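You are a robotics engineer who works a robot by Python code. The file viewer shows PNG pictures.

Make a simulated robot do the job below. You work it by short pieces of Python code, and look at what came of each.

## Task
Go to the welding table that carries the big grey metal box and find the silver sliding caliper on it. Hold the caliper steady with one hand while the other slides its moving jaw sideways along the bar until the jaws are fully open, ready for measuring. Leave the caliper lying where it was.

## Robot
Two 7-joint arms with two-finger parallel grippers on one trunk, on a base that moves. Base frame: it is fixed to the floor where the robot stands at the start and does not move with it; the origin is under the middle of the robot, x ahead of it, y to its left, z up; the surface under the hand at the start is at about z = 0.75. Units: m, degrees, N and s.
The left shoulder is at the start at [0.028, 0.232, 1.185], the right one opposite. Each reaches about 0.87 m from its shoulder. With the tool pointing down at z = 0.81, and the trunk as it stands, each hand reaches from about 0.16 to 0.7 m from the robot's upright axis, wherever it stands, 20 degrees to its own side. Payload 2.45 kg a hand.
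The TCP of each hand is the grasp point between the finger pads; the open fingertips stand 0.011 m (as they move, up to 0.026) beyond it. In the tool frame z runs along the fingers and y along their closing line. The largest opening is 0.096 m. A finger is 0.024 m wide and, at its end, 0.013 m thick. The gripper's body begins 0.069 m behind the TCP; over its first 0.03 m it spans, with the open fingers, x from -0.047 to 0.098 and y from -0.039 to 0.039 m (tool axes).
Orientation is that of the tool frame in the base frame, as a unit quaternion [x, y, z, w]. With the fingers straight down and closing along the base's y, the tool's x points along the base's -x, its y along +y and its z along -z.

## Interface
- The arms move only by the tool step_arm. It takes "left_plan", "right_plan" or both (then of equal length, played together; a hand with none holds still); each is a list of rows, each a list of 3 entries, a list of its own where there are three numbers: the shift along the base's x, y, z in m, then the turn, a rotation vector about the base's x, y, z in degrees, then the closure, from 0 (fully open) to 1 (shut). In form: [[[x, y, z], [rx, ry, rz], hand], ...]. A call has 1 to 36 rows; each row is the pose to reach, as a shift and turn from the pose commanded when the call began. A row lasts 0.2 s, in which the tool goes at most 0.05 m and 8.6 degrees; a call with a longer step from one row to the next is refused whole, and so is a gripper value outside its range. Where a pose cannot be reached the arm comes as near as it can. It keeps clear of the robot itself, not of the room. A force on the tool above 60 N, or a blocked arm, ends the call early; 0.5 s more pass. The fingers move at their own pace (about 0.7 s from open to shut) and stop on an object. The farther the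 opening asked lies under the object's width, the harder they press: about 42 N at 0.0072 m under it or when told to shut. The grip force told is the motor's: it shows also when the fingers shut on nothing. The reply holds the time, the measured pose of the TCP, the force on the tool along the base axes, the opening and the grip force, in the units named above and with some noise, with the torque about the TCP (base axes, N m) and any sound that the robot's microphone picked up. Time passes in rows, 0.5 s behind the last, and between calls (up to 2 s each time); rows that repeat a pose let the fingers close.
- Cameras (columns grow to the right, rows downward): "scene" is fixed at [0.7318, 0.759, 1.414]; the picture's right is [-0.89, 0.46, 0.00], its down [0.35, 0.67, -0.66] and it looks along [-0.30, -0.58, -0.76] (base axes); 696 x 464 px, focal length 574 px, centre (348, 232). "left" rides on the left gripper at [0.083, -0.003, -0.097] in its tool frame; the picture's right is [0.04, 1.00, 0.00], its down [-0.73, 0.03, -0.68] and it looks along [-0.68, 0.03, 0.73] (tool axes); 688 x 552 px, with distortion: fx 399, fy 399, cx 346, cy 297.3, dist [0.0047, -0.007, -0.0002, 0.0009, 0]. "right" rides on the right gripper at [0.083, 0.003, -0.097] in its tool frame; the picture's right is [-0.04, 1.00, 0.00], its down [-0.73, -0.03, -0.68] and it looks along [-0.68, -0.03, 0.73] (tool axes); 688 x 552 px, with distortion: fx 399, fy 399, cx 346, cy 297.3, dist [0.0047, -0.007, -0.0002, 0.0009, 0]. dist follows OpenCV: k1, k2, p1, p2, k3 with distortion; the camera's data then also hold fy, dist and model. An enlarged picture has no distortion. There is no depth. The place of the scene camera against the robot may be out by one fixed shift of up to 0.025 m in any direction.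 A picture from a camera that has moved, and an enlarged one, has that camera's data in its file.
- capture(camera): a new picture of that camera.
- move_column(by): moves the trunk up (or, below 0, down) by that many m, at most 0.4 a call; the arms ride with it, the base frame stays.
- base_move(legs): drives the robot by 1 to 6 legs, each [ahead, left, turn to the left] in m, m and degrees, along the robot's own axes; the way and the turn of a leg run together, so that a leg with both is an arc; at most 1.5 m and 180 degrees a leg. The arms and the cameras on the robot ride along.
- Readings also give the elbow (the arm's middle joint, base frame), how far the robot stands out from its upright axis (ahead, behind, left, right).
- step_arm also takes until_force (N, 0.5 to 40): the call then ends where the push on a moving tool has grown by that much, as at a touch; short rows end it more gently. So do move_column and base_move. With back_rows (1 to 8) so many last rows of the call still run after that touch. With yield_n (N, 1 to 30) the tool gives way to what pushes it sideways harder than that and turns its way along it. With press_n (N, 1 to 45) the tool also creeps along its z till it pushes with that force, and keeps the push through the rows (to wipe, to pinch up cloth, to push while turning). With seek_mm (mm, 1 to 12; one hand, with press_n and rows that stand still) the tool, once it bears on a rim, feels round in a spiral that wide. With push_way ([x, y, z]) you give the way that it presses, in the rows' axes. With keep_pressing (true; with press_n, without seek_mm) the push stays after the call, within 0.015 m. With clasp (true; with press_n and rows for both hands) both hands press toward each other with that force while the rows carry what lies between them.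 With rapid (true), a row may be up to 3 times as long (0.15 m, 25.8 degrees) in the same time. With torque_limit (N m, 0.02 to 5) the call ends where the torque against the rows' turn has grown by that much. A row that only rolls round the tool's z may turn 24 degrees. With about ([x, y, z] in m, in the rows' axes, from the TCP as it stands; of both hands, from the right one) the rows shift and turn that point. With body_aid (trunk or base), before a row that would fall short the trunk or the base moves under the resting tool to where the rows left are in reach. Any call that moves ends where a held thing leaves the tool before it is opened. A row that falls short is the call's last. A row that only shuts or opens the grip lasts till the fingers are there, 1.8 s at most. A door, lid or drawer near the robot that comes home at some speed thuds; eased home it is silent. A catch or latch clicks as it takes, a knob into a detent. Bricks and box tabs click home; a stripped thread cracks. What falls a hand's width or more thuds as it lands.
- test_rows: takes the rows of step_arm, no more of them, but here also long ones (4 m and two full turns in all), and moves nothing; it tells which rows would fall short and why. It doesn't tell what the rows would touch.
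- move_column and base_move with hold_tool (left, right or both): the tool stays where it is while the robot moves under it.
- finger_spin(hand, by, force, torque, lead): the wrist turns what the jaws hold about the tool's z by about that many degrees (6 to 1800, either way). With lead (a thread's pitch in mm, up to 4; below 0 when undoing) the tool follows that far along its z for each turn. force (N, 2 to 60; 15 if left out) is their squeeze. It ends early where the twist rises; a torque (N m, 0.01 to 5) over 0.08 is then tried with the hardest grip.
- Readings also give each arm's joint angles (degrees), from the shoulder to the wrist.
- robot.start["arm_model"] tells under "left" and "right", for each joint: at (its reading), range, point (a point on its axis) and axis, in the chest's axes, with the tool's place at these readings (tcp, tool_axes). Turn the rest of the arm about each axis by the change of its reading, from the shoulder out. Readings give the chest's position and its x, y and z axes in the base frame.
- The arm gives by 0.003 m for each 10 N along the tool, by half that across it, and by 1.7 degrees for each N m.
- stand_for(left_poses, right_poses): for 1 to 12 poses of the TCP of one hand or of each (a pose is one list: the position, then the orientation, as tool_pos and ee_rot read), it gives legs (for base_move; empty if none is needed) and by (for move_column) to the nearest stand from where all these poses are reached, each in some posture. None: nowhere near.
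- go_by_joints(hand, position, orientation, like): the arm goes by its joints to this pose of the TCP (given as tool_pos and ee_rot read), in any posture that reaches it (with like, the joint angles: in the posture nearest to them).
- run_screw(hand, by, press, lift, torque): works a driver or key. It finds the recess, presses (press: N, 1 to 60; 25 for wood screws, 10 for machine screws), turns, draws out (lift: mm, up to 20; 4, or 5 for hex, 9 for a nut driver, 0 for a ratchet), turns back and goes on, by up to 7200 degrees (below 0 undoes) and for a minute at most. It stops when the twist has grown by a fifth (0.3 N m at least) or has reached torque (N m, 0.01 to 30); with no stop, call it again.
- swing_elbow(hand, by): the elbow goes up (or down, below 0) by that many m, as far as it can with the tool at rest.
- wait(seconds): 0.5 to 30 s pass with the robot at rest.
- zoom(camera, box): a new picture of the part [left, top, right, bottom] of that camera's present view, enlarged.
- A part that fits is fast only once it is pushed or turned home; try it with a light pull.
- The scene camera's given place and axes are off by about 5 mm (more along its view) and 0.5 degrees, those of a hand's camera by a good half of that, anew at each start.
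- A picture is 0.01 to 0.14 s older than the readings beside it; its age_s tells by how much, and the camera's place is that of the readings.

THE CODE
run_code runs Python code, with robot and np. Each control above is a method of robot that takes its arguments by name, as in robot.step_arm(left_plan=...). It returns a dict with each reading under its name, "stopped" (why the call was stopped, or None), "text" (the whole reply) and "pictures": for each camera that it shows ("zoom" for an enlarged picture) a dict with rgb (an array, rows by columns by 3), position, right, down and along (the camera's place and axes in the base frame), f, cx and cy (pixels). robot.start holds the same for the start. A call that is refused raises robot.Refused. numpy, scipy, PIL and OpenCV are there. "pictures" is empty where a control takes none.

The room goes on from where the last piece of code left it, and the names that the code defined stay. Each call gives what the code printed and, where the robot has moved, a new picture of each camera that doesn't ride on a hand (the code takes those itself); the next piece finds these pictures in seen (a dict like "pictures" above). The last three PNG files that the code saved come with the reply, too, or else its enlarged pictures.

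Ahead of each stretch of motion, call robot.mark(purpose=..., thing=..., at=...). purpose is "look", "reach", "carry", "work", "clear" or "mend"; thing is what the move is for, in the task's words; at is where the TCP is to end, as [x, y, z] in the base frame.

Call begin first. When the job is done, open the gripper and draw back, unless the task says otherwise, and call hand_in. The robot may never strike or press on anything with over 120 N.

Request:
begin()

```text
The code runs in /workdir/runs/start0.
clock: 0.0
left_tool_pos: [0.3462, 0.3629, 1.0118]
left_ee_rot: [0.0, 1.0, -0.001, -0.001]
left_ft_force: [0.1, 0.0, -0.2]
left_ft_torque: [0.01, -0.04, -0.01]
left_opening: 0.0962
left_gripper_force: 0.1
left_joint angles: [39.1, 72.8, -22.9, 128.7, 88.4, -110.3, 47.1]
left_elbow: [0.1181, 0.5569, 1.1121]
right_tool_pos: [0.3127, 0.021, 0.9126]
right_ee_rot: [-0.001, 1.0, -0.001, 0.001]
right_ft_force: [0.1, 0.3, 0.6]
right_ft_torque: [0.01, -0.03, 0.01]
right_opening: 0.0959
right_gripper_force: 0.1
right_joint angles: [57.2, 11.8, -70.1, 120.2, 63.5, -115.3, 96.1]
right_elbow: [0.3128, -0.2762, 0.9976]
trunk travel left (down, up): [-0.353, 0.214]
robot x, y, heading: [-0.0003, 0.0048, -0.1]
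stands out: [0.4, 0.276, 0.638, 0.345]
chest position: [0.0121, 0.0038, 1.1848]
chest axes: [[0.9991, -0.0001, -0.0422], [0.0, 1.0, -0.0025], [0.0422, 0.0025, 0.9991]]
at 0 s; pictures: scene
```

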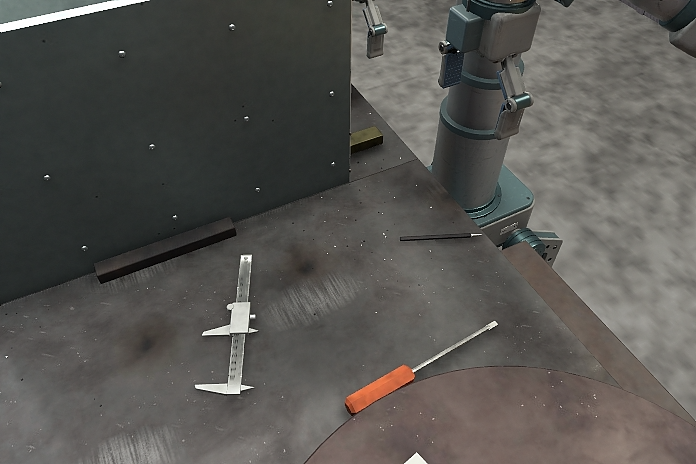

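```python
from PIL import Image
print(robot.start.keys())
print(robot.start['arm_model'])
def sv(p,name):
    Image.fromarray(np.asarray(p['rgb']).astype(np.uint8)).save(name)
z=robot.zoom(camera='scene',box=[160,240,320,400]); pz=z['pictures']['zoom']; sv(pz,'z.png')
print({k:v for k,v in pz.items() if k!='rgb'}, pz['rgb'].shape)
l=robot.capture(camera='left'); sv(l['pictures']['left'],'l.png')
r=robot.capture(camera='right'); sv(r['pictures']['right'],'r.png')
for p in (l['pictures']['left'], r['pictures']['right'], robot.start['pictures']['scene']):
    print({k:v for k,v in p.items() if k!='rgb'})
```

```text
dict_keys(['stopped', 'text', 'clock', 'left_tool_pos', 'left_ee_rot', 'left_ft_force', 'left_ft_torque', 'left_opening', 'left_gripper_force', 'left_joint angles', 'left_elbow', 'right_tool_pos', 'right_ee_rot', 'right_ft_force', 'right_ft_torque', 'right_opening', 'right_gripper_force', 'right_joint angles', 'right_elbow', 'trunk travel left (down, up)', 'robot x, y, heading', 'stands out', 'chest position', 'chest axes', 'pictures', 'arm_model'])
{'left': {'at': [39.14, 72.79, -22.88, 128.71, 88.35, -110.35, 47.06], 'range': [[-66.0, 170.0], [-23.0, 147.0], [-147.0, 147.0], [2.0, 144.0], [-164.0, 164.0], [-115.0, 115.0], [-172.0, 172.0]], 'point': [[0.0163, 0.1584, 0.0015], [0.0162, 0.2294, 0.0017], [0.0355, 0.3278, -0.0216], [0.1094, 0.5539, -0.067], [0.195, 0.5046, -0.029], [0.3291, 0.3564, 0.0514], [0.3316, 0.3567, -0.0036]], 'axis': [[0.0001, -1.0, -0.0025], [0.7736, -0.0015, 0.6337], [-0.1874, -0.9558, 0.2266], [0.2569, -0.2703, -0.9279], [-0.6226, 0.688, -0.3728], [-0.7315, -0.6809, -0.0351], [-0.0442, -0.0041, 0.999]], 'slides': [False, False, False, False, False, False, False], 'tcp': [0.3383, 0.3573, -0.155], 'tool_axes': [[-0.999, 0.0005, -0.0442],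 [0.0003, 1.0, 0.0041], [0.0442, 0.0041, -0.999]]}, 'right': {'at': [57.22, 11.84, -70.07, 120.25, 63.52, -115.31, 96.15], 'range': [[-66.0, 170.0], [-23.0, 147.0], [-147.0, 147.0], [2.0, 144.0], [-164.0, 164.0], [-115.0, 115.0], [-172.0, 172.0]], 'point': [[0.0163, -0.1644, 0.0007], [0.0163, -0.2354, 0.0006], [0.1012, -0.2563, -0.0538], [0.3098, -0.2773, -0.1749], [0.325, -0.1776, -0.1428], [0.2999, 0.0156, -0.0509], [0.3024, 0.0158, -0.1059]], 'axis': [[0.0001, -1.0, -0.0025], [-0.5388, 0.0021, -0.8425], [0.8246, -0.2037, -0.5278], [0.4476, -0.3357, 0.8288], [-0.1164, 0.8971, 0.4262], [0.9932, 0.1075, 0.0451], [0.0449, 0.0039, -0.999]], 'slides': [False, False, False, False, False, False, False], 'tcp': [0.3092, 0.0164, -0.2573], 'tool_axes': [[-0.999, -0.0004, -0.0449], [-0.0006, 1.0, 0.0039], [0.0449, 0.0039, -0.999]]}}
{'position': array([0.7318, 0.759 , 1.414 ]), 'right': array([-0.8876,  0.4607,  0.    ]), 'down': array([ 0.3479,  0.6702, -0.6556]), 'along': array([-0.302 , -0.5819, -0.7551]), 'f': 1664.0, 'cx': 661.2, 'cy': -23.2, 'age_s': 0.034} (464, 696, 3)
{'position': array([0.2639, 0.3603, 1.1087]), 'right': array([-0.0416,  0.9991, -0.001 ]), 'down': array([0.7331, 0.0312, 0.6793]), 'along': array([ 0.6788,  0.0276, -0.7338]), 'f': 399.0, 'cx': 346.0, 'cy': 297.3, 'fy': 399.0, 'dist': array([ 0.0047, -0.007 , -0.0002,  0.0009,  0.    ]), 'model': 'radial', 'age_s': 0.043}
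{'position': array([0.2292, 0.0234, 1.011 ]), 'right': array([ 0.0415,  0.9991, -0.002 ]), 'down': array([ 0.7334, -0.0291,  0.6792]), 'along': array([ 0.6785, -0.0296, -0.734 ]), 'f': 399.0, 'cx': 346.0, 'cy': 297.3, 'fy': 399.0, 'dist': array([ 0.0047, -0.007 , -0.0002,  0.0009,  0.    ]), 'model': 'radial', 'age_s': 0.037}
{'position': array([0.7318, 0.759 , 1.414 ]), 'right': array([-0.8876,  0.4607,  0.    ]), 'down': array([ 0.3479,  0.6702, -0.6556]), 'along': array([-0.302 , -0.5819, -0.7551]), 'f': 573.8, 'cx': 348.0, 'cy': 232.0, 'age_s': 0.034}
at 0 s; pictures: z.png, l.png, r.png
```

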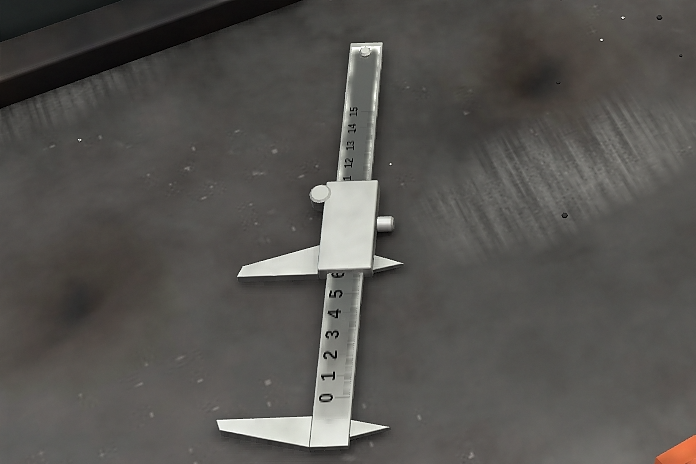

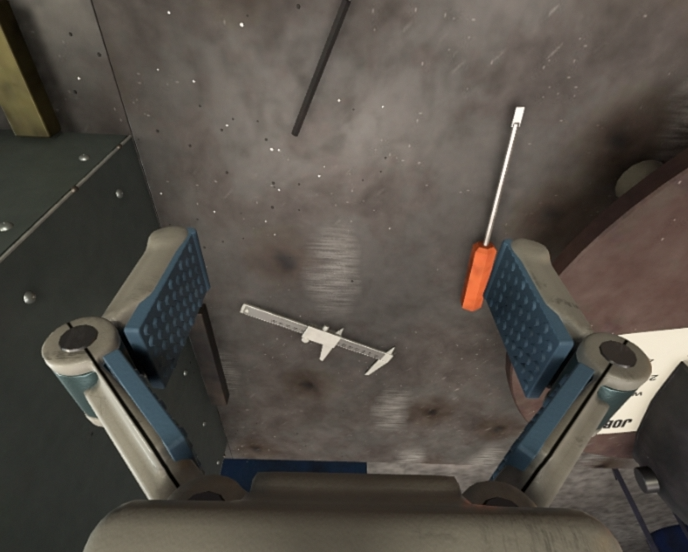

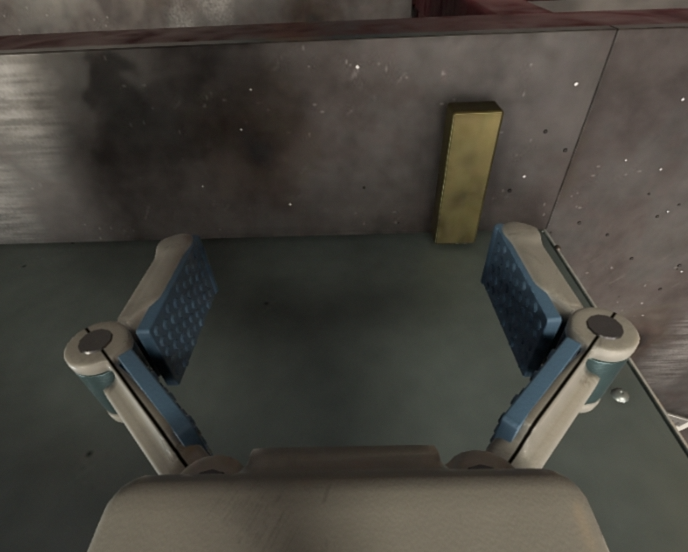

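```python
import cv2
def ray(p,u,v):
    f=p['f']; fy=p.get('fy',f)
    x=(u-p['cx'])/f; y=(v-p['cy'])/fy
    if 'dist' in p and p['dist'] is not None:
        K=np.array([[f,0,p['cx']],[0,fy,p['cy']],[0,0,1]])
        x,y=cv2.undistortPoints(np.array([[[u,v]]],float),K,np.array(p['dist']))[0,0]
    d=np.array(p['along'])+x*np.array(p['right'])+y*np.array(p['down'])
    return np.array(p['position']),d/np.linalg.norm(d)
def onz(p,u,v,z):
    o,d=ray(p,u,v); return o+d*(z-o[2])/d[2]
def tri(*obs):
    A=np.zeros((3,3));b=np.zeros(3);rs=[]
    for p,u,v in obs:
        o,d=ray(p,u,v);M=np.eye(3)-np.outer(d,d);A+=M;b+=M@o;rs.append((o,M))
    X=np.linalg.solve(A,b)
    return X,[round(float(np.linalg.norm(M@(X-o))),4) for o,M in rs]
def proj(p,X):
    d=np.array(X)-p['position']
    return np.array([p['cx']+p['f']*(d@p['right'])/(d@p['along']), p['cy']+p['f']*(d@p['down'])/(d@p['along'])])
np.set_printoptions(precision=4,suppress=True)
S0=robot.start['pictures']['scene'];L0=l['pictures']['left'];R0=r['pictures']['right']
zl=robot.zoom(camera='left',box=[230,280,410,400])['pictures']['zoom']; sv(zl,'zl.png')
z1=robot.zoom(camera='scene',box=[180,285,290,358])['pictures']['zoom']; sv(z1,'z1.png')
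z2=robot.zoom(camera='scene',box=[190,240,300,313])['pictures']['zoom']; sv(z2,'z2.png')
for p in (zl,z1,z2): print({k:v for k,v in p.items() if k!='rgb'})
print(tri((S0,246,254),(L0,241,308)))
print(tri((S0,195,385),(L0,366,375)))
print(tri((S0,495,323),(L0,519,108)))
print(tri((S0,401,239),(L0,295,134)))
print(tri((S0,350,181),(L0,132,135)))
print(tri((S0,350,181),(R0,545,230)))
```

```text
{'position': array([0.2639, 0.3603, 1.1087]), 'right': array([-0.0416,  0.9991, -0.001 ]), 'down': array([0.7331, 0.0312, 0.6793]), 'along': array([ 0.6788,  0.0276, -0.7338]), 'f': 1524.7, 'cx': 443.6, 'cy': 110.5, 'age_s': 0.043}
{'position': array([0.7318, 0.759 , 1.414 ]), 'right': array([-0.8876,  0.4607,  0.    ]), 'down': array([ 0.3479,  0.6702, -0.6556]), 'along': array([-0.302 , -0.5819, -0.7551]), 'f': 3630.5, 'cx': 1063.0, 'cy': -334.3, 'age_s': 0.034}
{'position': array([0.7318, 0.759 , 1.414 ]), 'right': array([-0.8876,  0.4607,  0.    ]), 'down': array([ 0.3479,  0.6702, -0.6556]), 'along': array([-0.302 , -0.5819, -0.7551]), 'f': 3630.5, 'cx': 999.7, 'cy': -49.6, 'age_s': 0.034}
(array([0.6196, 0.236 , 0.7591]), [0.0103, 0.0103])
(array([0.7466, 0.4011, 0.7622]), [0.0103, 0.0103])
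(array([0.3701, 0.4967, 0.7702]), [0.0084, 0.0084])
(array([0.4026, 0.3134, 0.7599]), [0.0097, 0.0097])
(array([0.412 , 0.1653, 0.7528]), [0.0107, 0.0107])
(array([0.4091, 0.1611, 0.7561]), [0.008, 0.008])
at 0 s; pictures: zl.png, z1.png, z2.png
```

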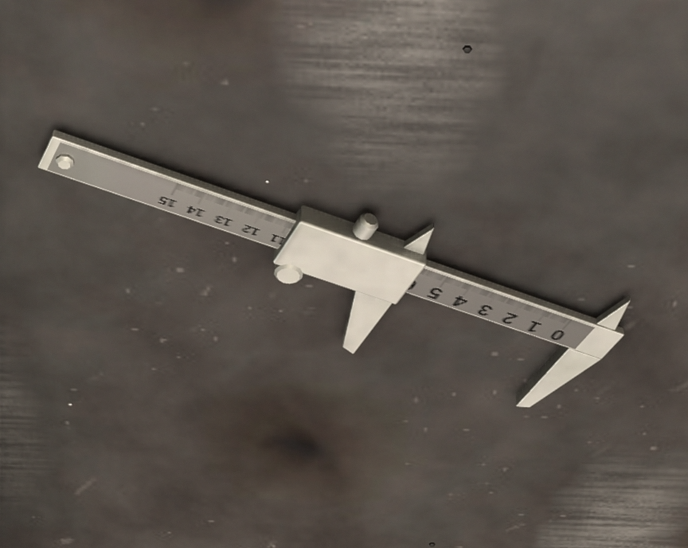

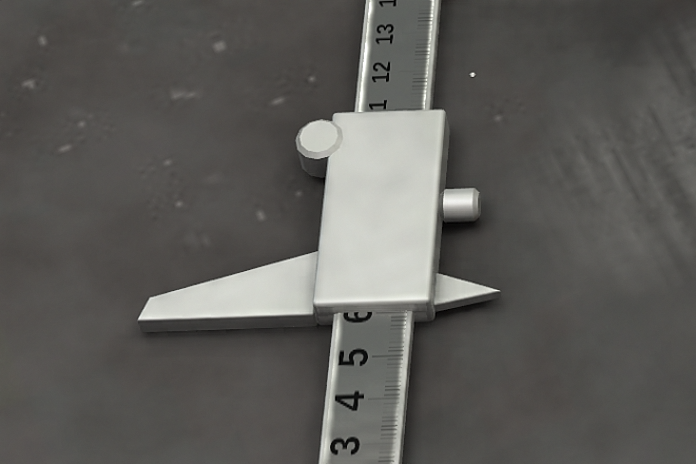

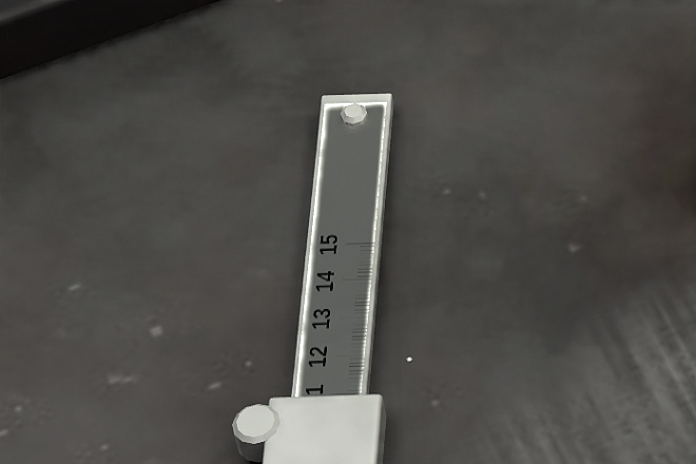

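```python
print('box corner L/R',tri((L0,132,135),(R0,545,230)))
pairs=[((z2,322,96),(zl,38,166)),((z2,392,94),(zl,54,134)),((z1,314,305),(zl,394,303)),((z1,433,303),(zl,426,260)),((z1,445,110),(zl,299,221)),((z1,500,291),(zl,433,228)),((z1,138,320),(zl,354,354)),
((pz,217,420),(zl,516,404)),((pz,389,427),(zl,630,301)),((pz,348,446),(zl,623,335)),((S0,401,239),(L0,295,134)),((S0,350,181),(L0,132,135)),((S0,350,181),(R0,545,230)),((S0,496,323),(L0,519,107)),((pz,390,164),(zl,267,181)),((pz,564,215),(zl,467,49)),((pz,80,140),(zl,69,404))]
from scipy.optimize import least_squares
def sh(p,d):
    q=dict(p);q['position']=p['position']+d;return q
def res(d):
    out=[]
    for a,b in pairs:
        o1,d1=ray(sh(a[0],d),*a[1:]);o2,d2=ray(*b);n=np.cross(d1,d2);n/=np.linalg.norm(n);out.append((o1-o2)@n)
    for i in (11,12,14,16):
        a,b=pairs[i];out.append(tri((sh(a[0],d),*a[1:]),b)[0][2]-0.75)
    return out
s=least_squares(res,np.zeros(3));D=s.x;print(D,np.array(res(D)))
for a,b in pairs: print(a[1:],tri((sh(a[0],D),*a[1:]),b), onz(b[0],*b[1:],0.755), onz(sh(a[0],D),*a[1:],0.755))
S=sh(S0,D)
for nm,uv in dict(boxc=(350,181),boxfar=(0,303),bar1=(98,283),bar2=(236,236),edge1=(352,85),edge2=(418,158),edge3=(500,250),edge4=(620,386),e5=(530,243),e6=(696,420),disc=(305,464),disc2=(415,380),disc3=(500,366),disc4=(696,440)).items(): print(nm,onz(S,*uv,0.75))
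```

```text
box corner L/R (array([0.4097, 0.1719, 0.7441]), [0.0003, 0.0003])
[-0.008   0.0162 -0.0087] [ 0.0004  0.0007 -0.0003  0.0001 -0.0005 -0.      0.0003  0.0004  0.0002
 -0.0005 -0.0004  0.0014 -0.0017 -0.0004  0.0005  0.0003  0.0003 -0.0003
 -0.0026  0.0003  0.0004]
(322, 96) (array([0.6219, 0.2418, 0.7548]), [0.0002, 0.0002]) [0.6215 0.242  0.755 ] [0.6219 0.2417 0.755 ]
(392, 94) (array([0.6073, 0.2487, 0.7546]), [0.0004, 0.0004]) [0.6067 0.2492 0.755 ] [0.6075 0.2486 0.755 ]
(314, 305) (array([0.681 , 0.3599, 0.7587]), [0.0002, 0.0002]) [0.6857 0.3598 0.755 ] [0.6807 0.3577 0.755 ]
(433, 303) (array([0.6591, 0.3703, 0.7577]), [0.0001, 0.0001]) [0.6621 0.3704 0.755 ] [0.6588 0.3685 0.755 ]
(445, 110) (array([0.64  , 0.3273, 0.7587]), [0.0002, 0.0002]) [0.6442 0.3268 0.755 ] [0.6394 0.325  0.755 ]
(500, 291) (array([0.6456, 0.3723, 0.7551]), [0.0, 0.0]) [0.6457 0.3723 0.755 ] [0.6455 0.3722 0.755 ]
(138, 320) (array([0.714 , 0.3455, 0.7563]), [0.0001, 0.0001]) [0.7155 0.3455 0.755 ] [0.714  0.3444 0.755 ]
(217, 420) (array([0.743 , 0.4076, 0.7556]), [0.0002, 0.0002]) [0.7436 0.4078 0.755 ] [0.7431 0.407  0.755 ]
(389, 427) (array([0.6801, 0.4438, 0.7558]), [0.0001, 0.0001]) [0.681 0.444 0.755] [0.6801 0.4433 0.755 ]
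(348, 446) (array([0.6985, 0.4437, 0.7562]), [0.0002, 0.0002]) [0.7002 0.4439 0.755 ] [0.6983 0.4434 0.755 ]
(401, 239) (array([0.3991, 0.3207, 0.7526]), [0.0002, 0.0002]) [0.3983 0.3208 0.755 ] [0.4002 0.3226 0.755 ]
(350, 181) (array([0.4076, 0.1741, 0.7497]), [0.0007, 0.0007]) [0.4051 0.1776 0.755 ] [0.4102 0.1781 0.755 ]
(350, 181) (array([0.4071, 0.1705, 0.7474]), [0.0008, 0.0008]) [0.4027 0.1658 0.755 ] [0.4102 0.1781 0.755 ]
(496, 323) (array([0.3666, 0.5071, 0.76  ]), [0.0002, 0.0002]) [0.3682 0.5091 0.755 ] [0.3636 0.5051 0.755 ]
(390, 164) (array([0.6303, 0.3159, 0.7503]), [0.0002, 0.0002]) [0.6253 0.3166 0.755 ] [0.631  0.3189 0.755 ]
(564, 215) (array([0.5692, 0.3798, 0.7505]), [0.0001, 0.0001]) [0.5653 0.3797 0.755 ] [0.5703 0.3823 0.755 ]
(80, 140) (array([0.7574, 0.2343, 0.7504]), [0.0001, 0.0001]) [0.751 0.236 0.755] [0.7572 0.2379 0.755 ]
boxc [0.4078 0.1735 0.75  ]
boxfar [0.9427 0.1652 0.75  ]
bar1 [0.817  0.1927 0.75  ]
bar2 [0.6148 0.1997 0.75  ]
edge1 [ 0.2803 -0.0623  0.75  ]
edge2 [0.279 0.177 0.75 ]
edge3 [0.2792 0.4045 0.75  ]
edge4 [0.2808 0.646  0.75  ]
e5 [0.2313 0.4142 0.75  ]
e6 [0.233  0.7192 0.75  ]
disc [0.6629 0.5533 0.75  ]
disc2 [0.4998 0.5233 0.75  ]
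disc3 [0.3948 0.5563 0.75  ]
disc4 [0.2523 0.7359 0.75  ]
at 0 s; pictures: none, as the robot has not moved
```

```python
def ony(p,u,v,y):
    o,d=ray(p,u,v); return o+d*(y-o[1])/d[1]
print('box top',ony(S,0,31,0.168),ony(S,148,0,0.17))
za=robot.zoom(camera='scene',box=[380,100,696,310])['pictures']['zoom']; sv(za,'za.png')
zb=robot.zoom(camera='left',box=[440,300,688,552])['pictures']['zoom']; sv(zb,'zb.png')
zc=robot.zoom(camera='right',box=[380,0,688,150])['pictures']['zoom']; sv(zc,'zc.png')
for p in (za,zb,zc): print({k:v for k,v in p.items() if k in('f','cx','cy')})
from scipy.spatial.transform import Rotation as Rot
u=np.array([-0.4236,-0.9058,0]);w=np.array([0.9058,-0.4236,0]);ez=np.array([0,0,1.])
def frame(xdir,tilt):
    # tool x horizontal dir; tilt>0 leans the wrist toward tool +x
    t=np.radians(tilt); z=-ez*np.cos(t)-xdir*np.sin(t); x=xdir*np.cos(t)-ez*np.sin(t); y=np.cross(z,x)
    return Rot.from_matrix(np.c_[x,y,z])
O=np.array([0.7005,0.4285,0.75])
for tl,tr in ((25,0),(25,10),(25,20)):
    RL=frame(-u,tl);RR=frame(-w,tr)
    pl=O+0.012*u+0.006*ez-RL.apply([0,0,0.025])
    pr0=O+0.07*u+0.028*w+0.002*ez-RR.apply([0,0,0.025]);pr1=pr0+0.09*u
    out=robot.stand_for(left_poses=[list(pl)+list(RL.as_quat())],right_poses=[list(pr0)+list(RR.as_quat()),list(pr1)+list(RR.as_quat())])
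    print(tl,tr,out)
```

```text
box top [0.7872 0.168  1.1142] [0.6442 0.17   1.1127]
{'f': 1263.8, 'cx': -70.5, 'cy': 291.5}
{'f': 865.0, 'cx': -128.9, 'cy': -6.0}
{'f': 888.2, 'cx': -75.3, 'cy': 667.9}
25 0 {'stopped': None, 'text': 'legs: None\nby: None', 'legs': None, 'by': None, 'pictures': {}}
25 10 {'stopped': None, 'text': 'legs: None\nby: None', 'legs': None, 'by': None, 'pictures': {}}
25 20 {'stopped': None, 'text': 'legs: None\nby: None', 'legs': None, 'by': None, 'pictures': {}}
at 0 s; pictures: scene, za.png, zb.png, zc.png
```

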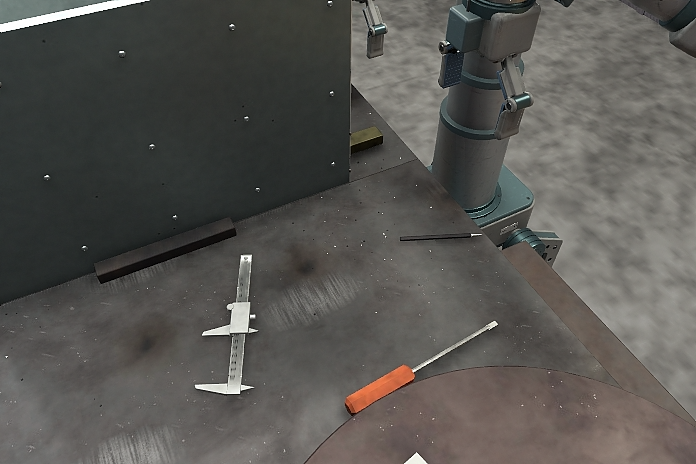

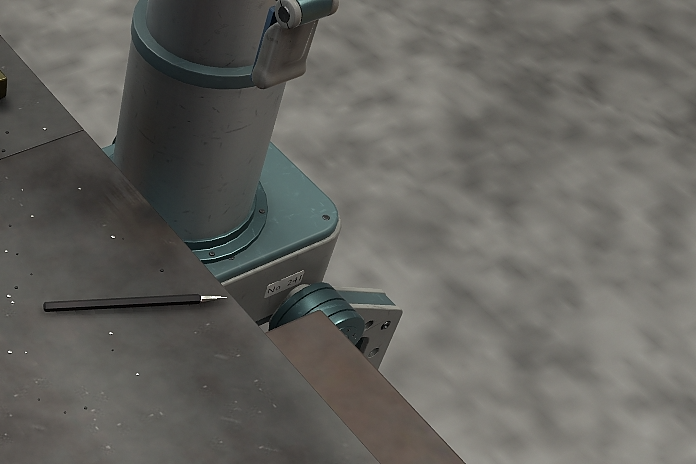

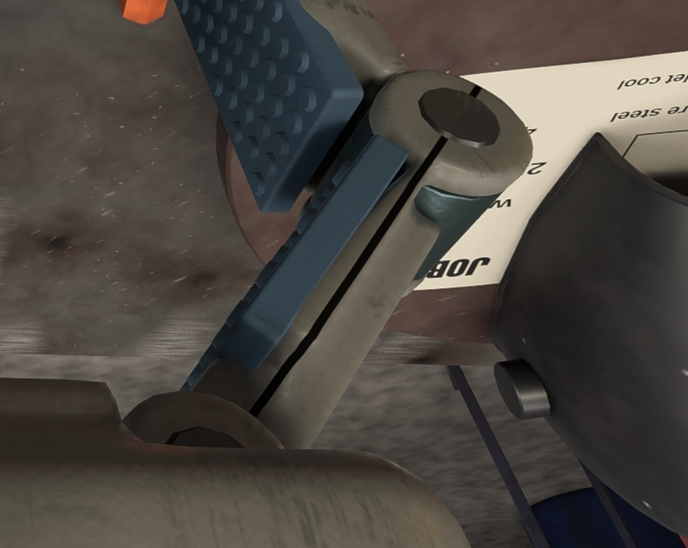

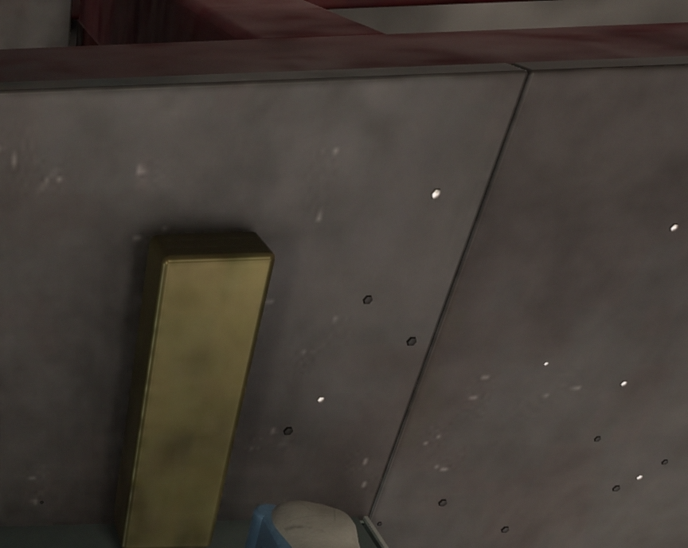

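```python
import time
def P(p,R): return [float(x) for x in list(p)+list(R.as_quat())]
def hd(a): return np.array([np.cos(np.radians(a)),np.sin(np.radians(a)),0])
t0=time.time()
for tr in (0,20):
    RR=frame(-w,tr);pr0=O+0.07*u+0.028*w+0.002*ez-RR.apply([0,0,0.025]);pr1=pr0+0.09*u
    print('R',tr,robot.stand_for(right_poses=[P(pr0,RR),P(pr1,RR)])['text'].replace('\n',' '))
for nm,RL in dict(out25=frame(-u,25),out0=frame(-u,0),in0=frame(u,0),in25=frame(u,-25),in45=frame(u,-45),w0=frame(-w,0),w20=frame(-w,20)).items():
    pl=O+0.012*u+0.006*ez-RL.apply([0,0,0.025])
    print('L',nm,robot.stand_for(left_poses=[P(pl,RL)])['text'].replace('\n',' '))
    print('  both',nm,robot.stand_for(left_poses=[P(pl,RL)],right_poses=[P(pr0,RR),P(pr1,RR)])['text'].replace('\n',' '))
print(time.time()-t0)
```

```text
R 0 legs: [[0.0, 0.075, 0.0], [0.0, 0.0, 90.0]] by: -0.1
R 20 legs: [[0.0, 0.0, 90.0]] by: -0.1
L out25 legs: [[-0.075, 0.3, 0.0], [0.0, 0.0, -60.0]] by: -0.2
  both out25 legs: None by: None
L out0 legs: [[-0.075, 0.3, 0.0], [0.0, 0.0, -60.0]] by: -0.2
  both out0 legs: None by: None
L in0 legs: [[-0.075, 0.3, 0.0], [0.0, 0.0, -60.0]] by: -0.2
  both in0 legs: None by: None
L in25 legs: [[-0.075, 0.3, 0.0], [0.0, 0.0, -60.0]] by: -0.2
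  both in25 legs: None by: None
L in45 legs: None by: None
  both in45 legs: None by: None
L w0 legs: [[-0.075, 0.3, 0.0], [0.0, 0.0, -60.0]] by: -0.2
  both w0 legs: None by: None
L w20 legs: [[0.0, 0.075, 0.0]] by: -0.3
  both w20 legs: None by: None
12.85005521774292
at 0 s; pictures: scene
```

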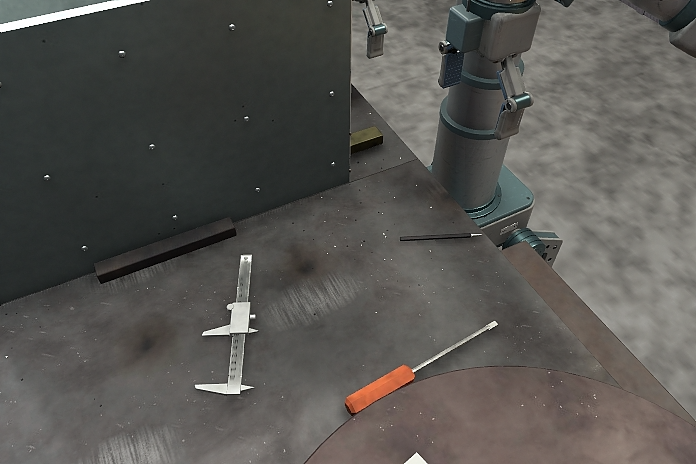

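```python
AM=robot.start['arm_model']
def fk(side,q):
    m=AM[side];R=np.eye(3);t=np.zeros(3);pts=[]
    for i in range(7):
        p=np.array(m['point'][i]);a=np.array(m['axis'][i]);a=a/np.linalg.norm(a)
        pts.append(R@p+t)
        Ri=Rot.from_rotvec(a*np.radians(q[i]-m['at'][i])).as_matrix()
        t=R@(p-Ri@p)+t;R=R@Ri
    return R@np.array(m['tcp'])+t, R@np.array(m['tool_axes']).T, np.array(pts)
C0=np.array(robot.start['chest position']);CA=np.array(robot.start['chest axes']).T
for s_ in('left','right'):
    p,R,pts=fk(s_,AM[s_]['at']);print(C0+CA@p,robot.start[s_+'_tool_pos'],Rot.from_matrix(CA@R).as_quat(),C0+CA@pts[3])
for e in (2,10,20,30,40,50,60,70):
    q=list(AM['left']['at']);q[3]=e;p,R,pts=fk('left',q);print(e,round(np.linalg.norm(pts[5]-pts[1]),4),end='; ')
print()
# disc circle
sp=[(305,464),(330,437),(370,405),(415,381),(460,370),(500,366),(560,371),(620,388),(696,438)]
lp=[(688,172),(650,195),(610,227),(575,258),(512,375),(525,412)]
def rc(x):
    return [np.linalg.norm(onz(S,*a,x[2])[:2]-x[:2])-x[3] for a in sp]+[np.linalg.norm(onz(L0,*a,x[2])[:2]-x[:2])-x[3] for a in lp]
s=least_squares(rc,[.5,.8,.8,.28]);print('disc',s.x,np.array(rc(s.x)))
Z=sh(pz,D);Z1=sh(z1,D);Z2=sh(z2,D)
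a=(onz(Z,312,417,.755)+onz(Z,350,418,.755))/2;b=(onz(Z2,322,96,.755)+onz(Z2,392,94,.755))/2
u=(b-a)/np.linalg.norm(b-a);w=np.array([-u[1],u[0],0]);O=a.copy();O[2]=.75;print(O,u,w)
def sw(X): return np.array([(X-O)@u,(X-O)@w,X[2]-.75])*1000
for nm,p,uv,z in [('fix tip in',Z,(217,420),.755),('fix tip out',Z,(219,430),.755),('fix root out',Z,(310,446),.755),('head',Z,(348,446),.755),('small tip',Z,(389,427),.755),('small b1',Z,(351,420),.755),('small b2',Z,(350,437),.755),
 ('mov tip in',Z1,(138,320),.755),('mov tip out',Z1,(149,298),.755),('mov root out',Z1,(317,252),.755),('mov root in',Z1,(314,315),.755),('sl f1',Z1,(314,305),.758),('sl f2',Z1,(433,303),.758),('sl r2',Z1,(445,110),.758),('wheel',Z1,(319,138),.76),('pin',Z2,(354,112),.758),('tail',Z2,(357,95),.755)]:
    print(nm,sw(onz(p,*uv,z)).round(1))
zd=robot.zoom(camera='scene',box=[400,0,610,140])['pictures']['zoom']; sv(zd,'zd.png')
ze=robot.zoom(camera='scene',box=[185,360,275,420])['pictures']['zoom']; sv(ze,'ze.png')
zf=robot.zoom(camera='left',box=[90,210,290,400])['pictures']['zoom']; sv(zf,'zf.png')
```

```text
[0.3436 0.3607 1.0148] [0.3462, 0.3629, 1.0118] [0.0002 1.     0.0008 0.001 ] [0.1186 0.5575 1.1119]
[0.3102 0.0195 0.9146] [0.3127, 0.021, 0.9126] [-0.0002  1.      0.0007  0.0014] [ 0.3142 -0.274   0.9977]
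2 0.661; 10 0.6628; 20 0.6606; 30 0.6533; 40 0.6411; 50 0.624; 60 0.6021; 70 0.5757; 
disc [0.5526 0.8109 0.8301 0.2573] [ 0.0015  0.     -0.001  -0.0003 -0.0017 -0.001   0.0011  0.0042 -0.0027
 -0.0011  0.0009 -0.0002  0.0006 -0.0003  0.    ]
[0.7002 0.428  0.75  ] [-0.4233 -0.906  -0.    ] [ 0.906  -0.4233  0.    ]
fix tip in [ 0.9 47.8  5. ]
fix tip out [-3.7 46.3  5. ]
fix root out [-12.5   7.6   5. ]
head [-13.1  -8.2   5. ]
small tip [ -5.3 -24.7   5. ]
small b1 [-1.5 -8.5  5. ]
small b2 [-9.1 -8.7  5. ]
mov tip in [69.9 47.9  5. ]
mov tip out [75.  46.3  5. ]
mov root out [84.7 12.7  5. ]
mov root in [69.6 12.   5. ]
sl f1 [70.1 11.5  8. ]
sl f2 [ 69.6 -12.8   8. ]
sl r2 [117.  -11.9   8. ]
wheel [109.6  13.9  10. ]
pin [194.5  -0.3   8. ]
tail [201.9   0.    5. ]
at 0 s; pictures: zd.png, ze.png, zf.png
```

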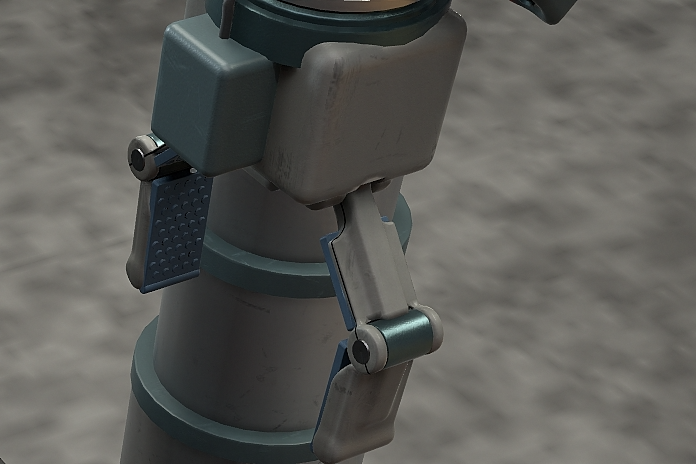

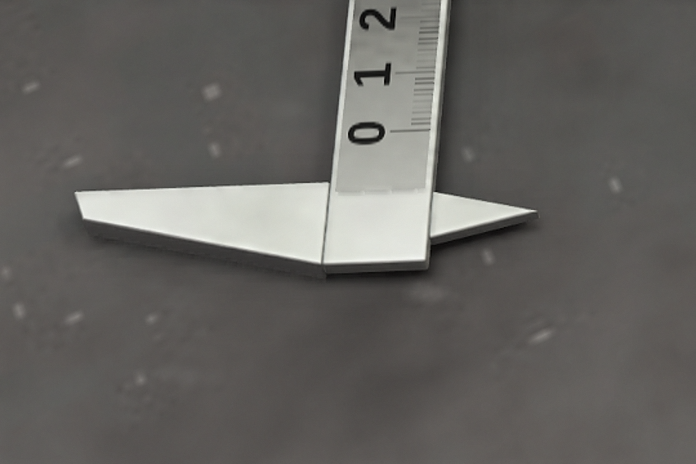

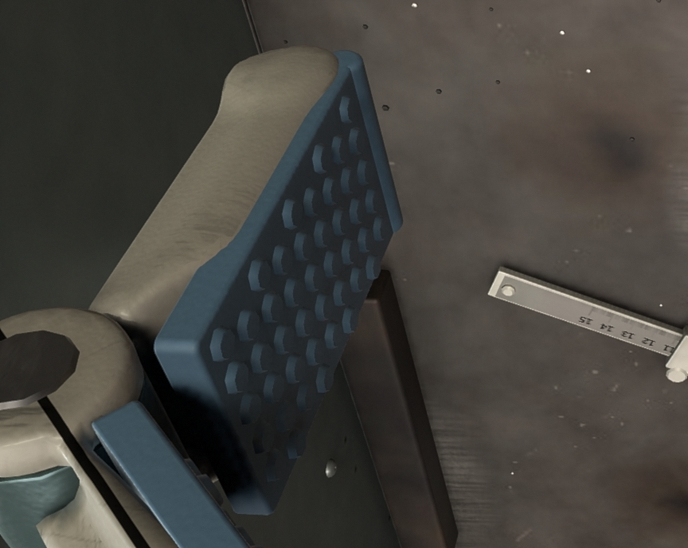

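```python
cur=robot.start
def rows_to(side,poses,grip,st=None):
    st=st or cur
    p0=np.array(st[side+'_tool_pos']);R0_=Rot.from_quat(st[side+'_ee_rot'])
    return [[list(map(float,p-p0)),list(map(float,np.degrees((R*R0_.inv()).as_rotvec()))),grip] for p,R in poses]
def grasp(s_,wc,az,tilt,h=0.001,ext=0.026):
    R=frame(hd(az),tilt);c=O+s_*u+wc*w+h*ez
    return c-R.apply([0.012,0,ext]),R
azw=np.degrees(np.arctan2(-w[1],-w[0]));print(azw)
for yb,dz in ((0.52,-0.14),(0.46,-0.14),(0.56,-0.16)):
    off=np.array([0,-yb,-dz])
    pl,RL=grasp(-0.0055,0.015,azw-7,37);pr,RR=grasp(0.076,0.019,azw+8,15)
    t=robot.test_rows(left_plan=rows_to('left',[(pl+off,RL),(pl+off,RL)],0.7),right_plan=rows_to('right',[(pr+off,RR),(pr+off+0.08*u,RR)],0.7))
    print(yb,dz,{k:v for k,v in t.items() if k!='pictures'})
for x in (0.70,0.74,0.78,0.82,0.86,0.9,0.95):
    t=robot.test_rows(left_plan=rows_to('left',[(np.array([x,0.235,0.78]),frame(hd(180),25))],0.0))
    print(x,t['text'])
```

```text
154.956958057283
0.52 -0.14 {'stopped': None, 'text': 'every row is in reach', 'every row is in reach': ''}
0.46 -0.14 {'stopped': None, 'text': 'every row is in reach', 'every row is in reach': ''}
0.56 -0.16 {'stopped': None, 'text': 'every row is in reach', 'every row is in reach': ''}
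0.7 every row is in reach
0.74 every row is in reach
0.78 left hand would fall short: row 1 (row 1: the arm is stretched; short by 0.042 m and 2.0 degrees; the last pose is in reach with the trunk moved by -0.1 m; with body_aid the robot looks for a place from which the rows are in reach)
0.82 left hand would fall short: row 1 (row 1: the arm is stretched; short by 0.089 m and 4.0 degrees; the last pose is in reach with the trunk moved by -0.2 m; with body_aid the robot looks for a place from which the rows are in reach)
0.86 left hand would fall short: row 1 (row 1: the arm is stretched; short by 0.134 m and 5.0 degrees; the last pose is in reach with the trunk moved by -0.35 m; with body_aid the robot looks for a place from which the rows are in reach)
0.9 left hand would fall short: row 1 (row 1: the arm is stretched; short by 0.178 m and 7.0 degrees; no clear posture reaches the last pose from here; it does with the base 0.1 m ahead and 0.0 to the left and the trunk moved by -0.3; with body_aid the robot looks for a place from which the rows are in reach)
0.95 left hand would fall short: row 1 (row 1: the arm is stretched; short by 0.234 m and 9.0 degrees; no clear posture reaches the last pose from here; it does with the base 0.2 m ahead and 0.0 to the left and the trunk moved by -0.15; with body_aid the robot looks for a place from which the rows are in reach)
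at 0 s; pictures: scene
```

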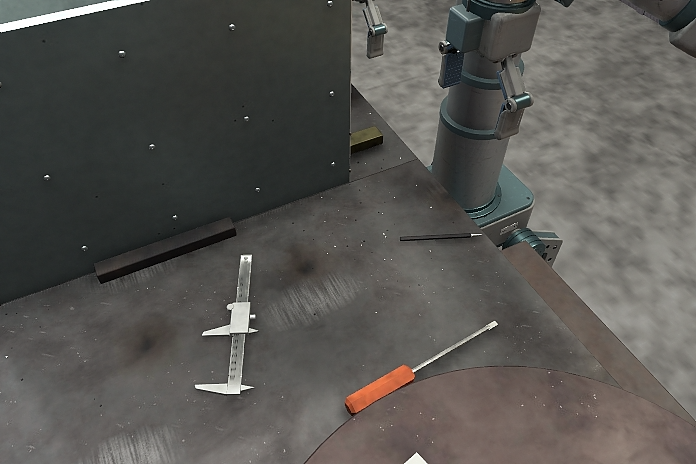

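```python
def tst(yb,dz,sR,tl,tr,dl=-7,dr=8,dx=0.0,g=0.7):
    off=np.array([-dx,-yb,-dz])
    pl,RL=grasp(-0.0055,0.015,azw+dl,tl);pr,RR=grasp(sR,0.019,azw+dr,tr)
    t=robot.test_rows(left_plan=rows_to('left',[(pl+off,RL),(pl+off,RL)],g),right_plan=rows_to('right',[(pr+off+0.08*u,RR),(pr+off,RR)],g))
    print(yb,dz,sR,tl,tr,dl,dr,dx,t['text'][:330])
for sR in (0.07,0.062,0.054,0.04): tst(0.56,-0.15,sR,35,12,dx=0.03)
for sR in (0.076,0.07,0.062): tst(0.56,-0.15,sR,35,12,-11,3,dx=0.03)
for yb in (0.6,0.64,0.68): tst(yb,-0.15,0.076,35,12,dx=0.03)
for tl in (30,25): tst(0.56,-0.15,0.076,tl,8,dx=0.03)
```

```text
0.56 -0.15 0.07 35 12 -7 8 0.03 every row is in reach
0.56 -0.15 0.062 35 12 -7 8 0.03 every row is in reach
0.56 -0.15 0.054 35 12 -7 8 0.03 every row is in reach
0.56 -0.15 0.04 35 12 -7 8 0.03 every row is in reach
0.56 -0.15 0.076 35 12 -11 3 0.03 every row is in reach
0.56 -0.15 0.07 35 12 -11 3 0.03 every row is in reach
0.56 -0.15 0.062 35 12 -11 3 0.03 every row is in reach
0.6 -0.15 0.076 35 12 -7 8 0.03 every row is in reach
0.64 -0.15 0.076 35 12 -7 8 0.03 left hand would fall short: row 1, 2 (row 1: joint 2 at its end (1 is at the shoulder); short by 0.023 m and 2.0 degrees; the last pose is in reach with the trunk moved by -0.1 m; with body_aid the robot looks for a place from which the rows are in reach)
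0.68 -0.15 0.076 35 12 -7 8 0.03 left hand would fall short: row 1, 2 (row 1: joint 2 at its end (1 is at the shoulder); short by 0.056 m and 4.0 degrees; no clear posture reaches the last pose from here; it does with the base 0.071 m ahead and -0.071 to the left; with body_aid the robot looks for a place from which the rows are in reach)
0.56 -0.15 0.076 30 8 -7 8 0.03 every row is in reach
0.56 -0.15 0.076 25 8 -7 8 0.03 left hand would fall short: row 1, 2 (row 1: joint 2 at its end (1 is at the shoulder); short by 0.006 m and 0.0 degrees; the last pose is in reach with the trunk moved by -0.05 m; with body_aid the robot looks for a place from which the rows are in reach)
at 0 s; pictures: scene
```

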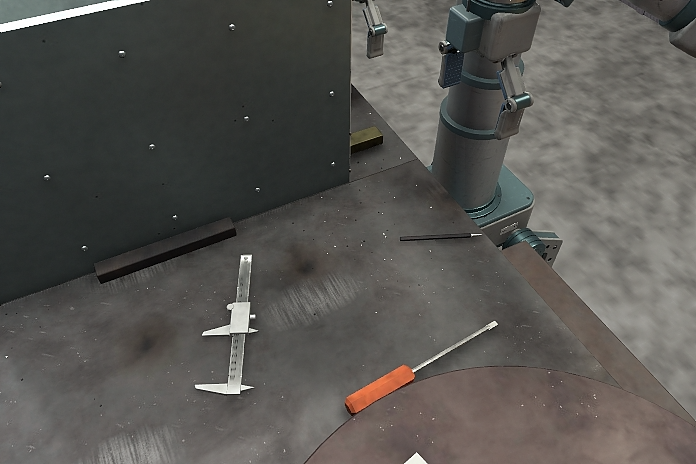

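```python
from scipy.spatial import cKDTree
def boxpts(x0,x1,y0,y1,z0,z1,d=0.003):
    g=np.stack(np.meshgrid(*[np.linspace(a,b,max(2,int(abs(b-a)/d)+1)) for a,b in((x0,x1),(y0,y1),(z0,z1))],indexing='ij'),-1)
    m=np.zeros(g.shape[:3],bool);m[[0,-1]]=1;m[:,[0,-1]]=1;m[:,:,[0,-1]]=1
    return g[m]
def cyl(r,z0,z1):
    a,z=np.meshgrid(np.linspace(0,2*np.pi,80),np.linspace(z0,z1,30));return np.c_[r*np.cos(a.ravel()),r*np.sin(a.ravel()),z.ravel()]
def handpts(op):
    h=op/2
    return np.vstack([boxpts(-.03,.03,-.039,.039,-.125,-.069),boxpts(-.047,-.03,-.022,.022,-.115,-.069),boxpts(.03,.098,-.026,.026,-.13,-.069),cyl(.043,-.17,-.125),cyl(.055,-.25,-.17),
      boxpts(-.012,.012,h,h+.013,-.02,.026),boxpts(-.012,.012,-h-.013,-h,-.02,.026),boxpts(-.018,.018,-h-.026,h+.026,-.035,-.012)])
# overlay check of the hand model on the enlarged scene picture
Zd=sh(zd,D);im=np.ascontiguousarray(zd['rgb']).astype(np.uint8).copy()
Rl0=Rot.from_quat(cur['left_ee_rot']);pl0=np.array(cur['left_tool_pos'])
import itertools
for b in [(-.03,.03,-.039,.039,-.125,-.069),(-.047,-.03,-.022,.022,-.115,-.069),(-.012,.012,.048,.061,-.03,.011),(-.012,.012,-.061,-.048,-.03,.011),(.06,.098,-.026,.026,-.13,-.069)]:
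    cs=list(itertools.product(b[0:2],b[2:4],b[4:6]))
    for c1,c2 in itertools.combinations(cs,2):
        if sum(i!=j for i,j in zip(c1,c2))==1:
            cv2.line(im,tuple(int(v) for v in proj(Zd,pl0+Rl0.apply(c1))),tuple(int(v) for v in proj(Zd,pl0+Rl0.apply(c2))),(255,255,0),1)
Image.fromarray(im).save('ov.png')
for tl,tr,dl,dr in((35,12,-6.4,8),(35,12,-9,8),(32,10,-9,10),(35,20,-9,10),(35,5,-9,10)):
    pl,RL=grasp(-0.0055,0.015,azw+dl,tl);pr,RR=grasp(0.076,0.019,azw+dr,tr)
    A=pl+RL.apply(handpts(0.011));B=pr+RR.apply(handpts(0.028))
    print(tl,tr,dl,dr,'hand gap',cKDTree(A).query(B)[0].min().round(4),'wrists',pl-RL.apply([0,0,.207]),pr-RR.apply([0,0,.207]),'box gap',(B[:,1].min()+0.08*u[1]-0.172).round(3))
```

```text
35 12 -6.4 8 hand gap 0.0095 wrists [0.6105 0.4913 0.9487] [0.6501 0.3619 0.9814] box gap 0.06
35 12 -9 8 hand gap 0.0104 wrists [0.6135 0.496  0.9487] [0.6501 0.3619 0.9814] box gap 0.06
32 10 -9 10 hand gap 0.0095 wrists [0.6222 0.4901 0.955 ] [0.6575 0.3586 0.9825] box gap 0.057
35 20 -9 10 hand gap 0.0103 wrists [0.6135 0.496  0.9487] [0.6191 0.3689 0.9741] box gap 0.064
35 5 -9 10 hand gap 0.0103 wrists [0.6135 0.496  0.9487] [0.6771 0.3533 0.9842] box gap 0.053
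at 0 s; pictures: ov.png
```

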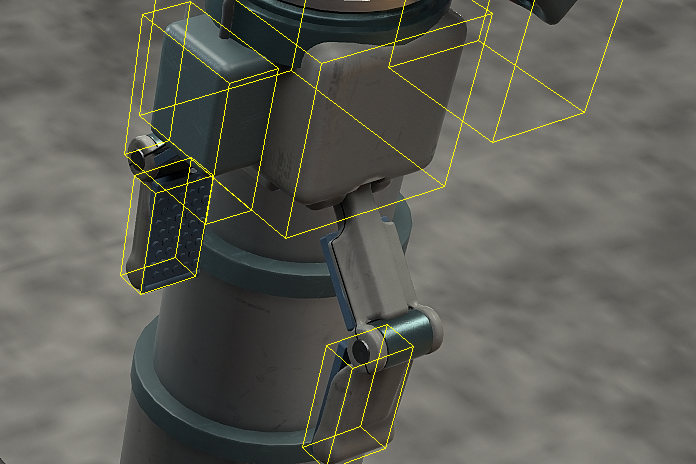

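```python
pr_=np.array(cur['right_tool_pos']);Rr_=Rot.from_quat(cur['right_ee_rot'])
for sR in (0.11,0.09,0.082,0.076,0.07,0.064,0.055):
    pl,RL=grasp(-0.0055,0.015,azw-7,33);pr,RR=grasp(sR,0.019,azw+8,12)
    T=Rr_*RR.inv()
    t=robot.test_rows(left_plan=rows_to('left',[(pr_+T.apply(pl-pr),T*RL)],0.9))
    T2=Rl0*RL.inv()
    t2=robot.test_rows(right_plan=rows_to('right',[(pl0+T2.apply(pr-pl),T2*RR)],0.9))
    print(sR,t['text'][:200],'|',t2['text'][:200])
```

```text
0.11 left hand would fall short: row 1 (row 1: joint 4 at its end (1 is at the shoulder); short by 0.112 m and 11.0 degrees; the last pose is in reach with the trunk moved by 0.05 m; with body_aid the robo | right hand would fall short: row 1 (row 1: joint 2 at its end (1 is at the shoulder); short by 0.007 m and 1.0 degrees; no clear posture reaches the last pose from here; it does with the base 0.1 m ah
0.09 left hand would fall short: row 1 (row 1: joint 4 at its end (1 is at the shoulder); short by 0.128 m and 13.0 degrees; the last pose is in reach with the trunk moved by 0.05 m; with body_aid the robo | right hand would fall short: row 1 (row 1: joint 2 at its end (1 is at the shoulder); short by 0.025 m and 2.0 degrees; no clear posture reaches the last pose from here; it does with the base 0.071 m 
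0.082 left hand would fall short: row 1 (row 1: joint 4 at its end (1 is at the shoulder); short by 0.133 m and 13.0 degrees; the last pose is in reach with the trunk moved by 0.05 m; with body_aid the robo | right hand would fall short: row 1 (row 1: joint 2 at its end (1 is at the shoulder); short by 0.032 m and 3.0 degrees; no clear posture reaches the last pose from here; it does with the base 0.071 m 
0.076 left hand would fall short: row 1 (row 1: joint 4 at its end (1 is at the shoulder); short by 0.138 m and 13.0 degrees; the last pose is in reach with the trunk moved by 0.05 m; with body_aid the robo | right hand would fall short: row 1 (row 1: joint 2 at its end (1 is at the shoulder); short by 0.038 m and 4.0 degrees; no clear posture reaches the last pose from here; it does with the base 0.071 m 
0.07 left hand would fall short: row 1 (row 1: joint 4 at its end (1 is at the shoulder); short by 0.142 m and 13.0 degrees; the last pose is in reach with the trunk moved by 0.05 m; with body_aid the robo | right hand would fall short: row 1 (row 1: joint 2 at its end (1 is at the shoulder); short by 0.043 m and 4.0 degrees; no clear posture reaches the last pose from here; it does with the base 0.071 m 
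0.064 left hand would fall short: row 1 (row 1: joint 4 at its end (1 is at the shoulder); short by 0.146 m and 13.0 degrees; the last pose is in reach with the trunk moved by 0.05 m; with body_aid the robo | right hand would fall short: row 1 (row 1: joint 2 at its end (1 is at the shoulder); short by 0.049 m and 4.0 degrees; no clear posture reaches the last pose from here; it does with the base 0.071 m 
0.055 left hand would fall short: row 1 (row 1: joint 4 at its end (1 is at the shoulder); short by 0.15 m and 13.0 degrees; the last pose is in reach with the trunk moved by 0.05 m; with body_aid the robot | right hand would fall short: row 1 (row 1: joint 2 at its end (1 is at the shoulder); short by 0.057 m and 5.0 degrees; no clear posture reaches the last pose from here; it does with the base 0.071 m
at 0 s; pictures: scene
```

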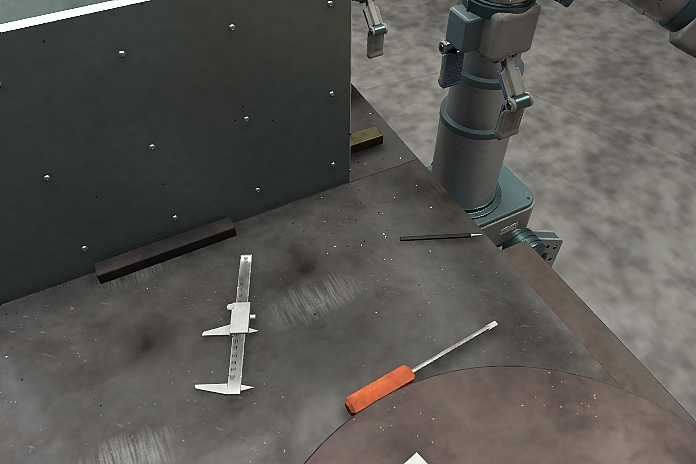

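```python
def show(st):
    global cur
    cur=st
    for k in ('stopped','clock','left_tool_pos','left_ft_force','left_opening','left_gripper_force','left_joint angles','left_elbow','right_tool_pos','right_ft_force','right_opening','right_gripper_force','right_joint angles','right_elbow','robot x, y, heading','chest position','chest axes'):
        print(k,st.get(k))
    ex=[k for k in st if k not in robot.start]
    if ex: print({k:st[k] for k in ex})
robot.mark(purpose='reach',thing='silver sliding caliper on the welding table',at=[0.313,0.58,0.913])
show(robot.base_move(legs=[[0,0.56,0]]))
L1=robot.capture(camera='left')['pictures']['left'];sv(L1,'l.png')
R1=robot.capture(camera='right')['pictures']['right'];sv(R1,'r.png')
```

```text
stopped stopped in leg 1: the robot was blocked (the scanner: something stands in the base's way); the commanded pose is now the measured one
clock 5.7
left_tool_pos [0.3469, 0.497, 1.0119]
left_ft_force [0.1, 0.3, 0.1]
left_opening 0.0962
left_gripper_force 0.0
left_joint angles [39.1, 72.8, -22.9, 128.7, 88.4, -110.4, 47.0]
left_elbow [0.1171, 0.6908, 1.113]
right_tool_pos [0.3125, 0.1552, 0.9125]
right_ft_force [0.7, -1.0, -0.3]
right_opening 0.0959
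right_gripper_force 0.0
right_joint angles [57.2, 11.8, -70.1, 120.2, 63.6, -115.4, 96.2]
right_elbow [0.3154, -0.1413, 0.9966]
robot x, y, heading [0.0001, 0.1359, -0.0]
chest position [0.0119, 0.1377, 1.1848]
chest axes [[0.9991, -0.0015, -0.0422], [0.0013, 1.0, -0.0026], [0.0423, 0.0025, 0.9991]]
{'stops so far': 1, 'stopped in leg 1': "the robot was blocked (the scanner: something stands in the base's way); the commanded pose is now the measured one"}
at 6 s; pictures: scene, l.png, r.png
```

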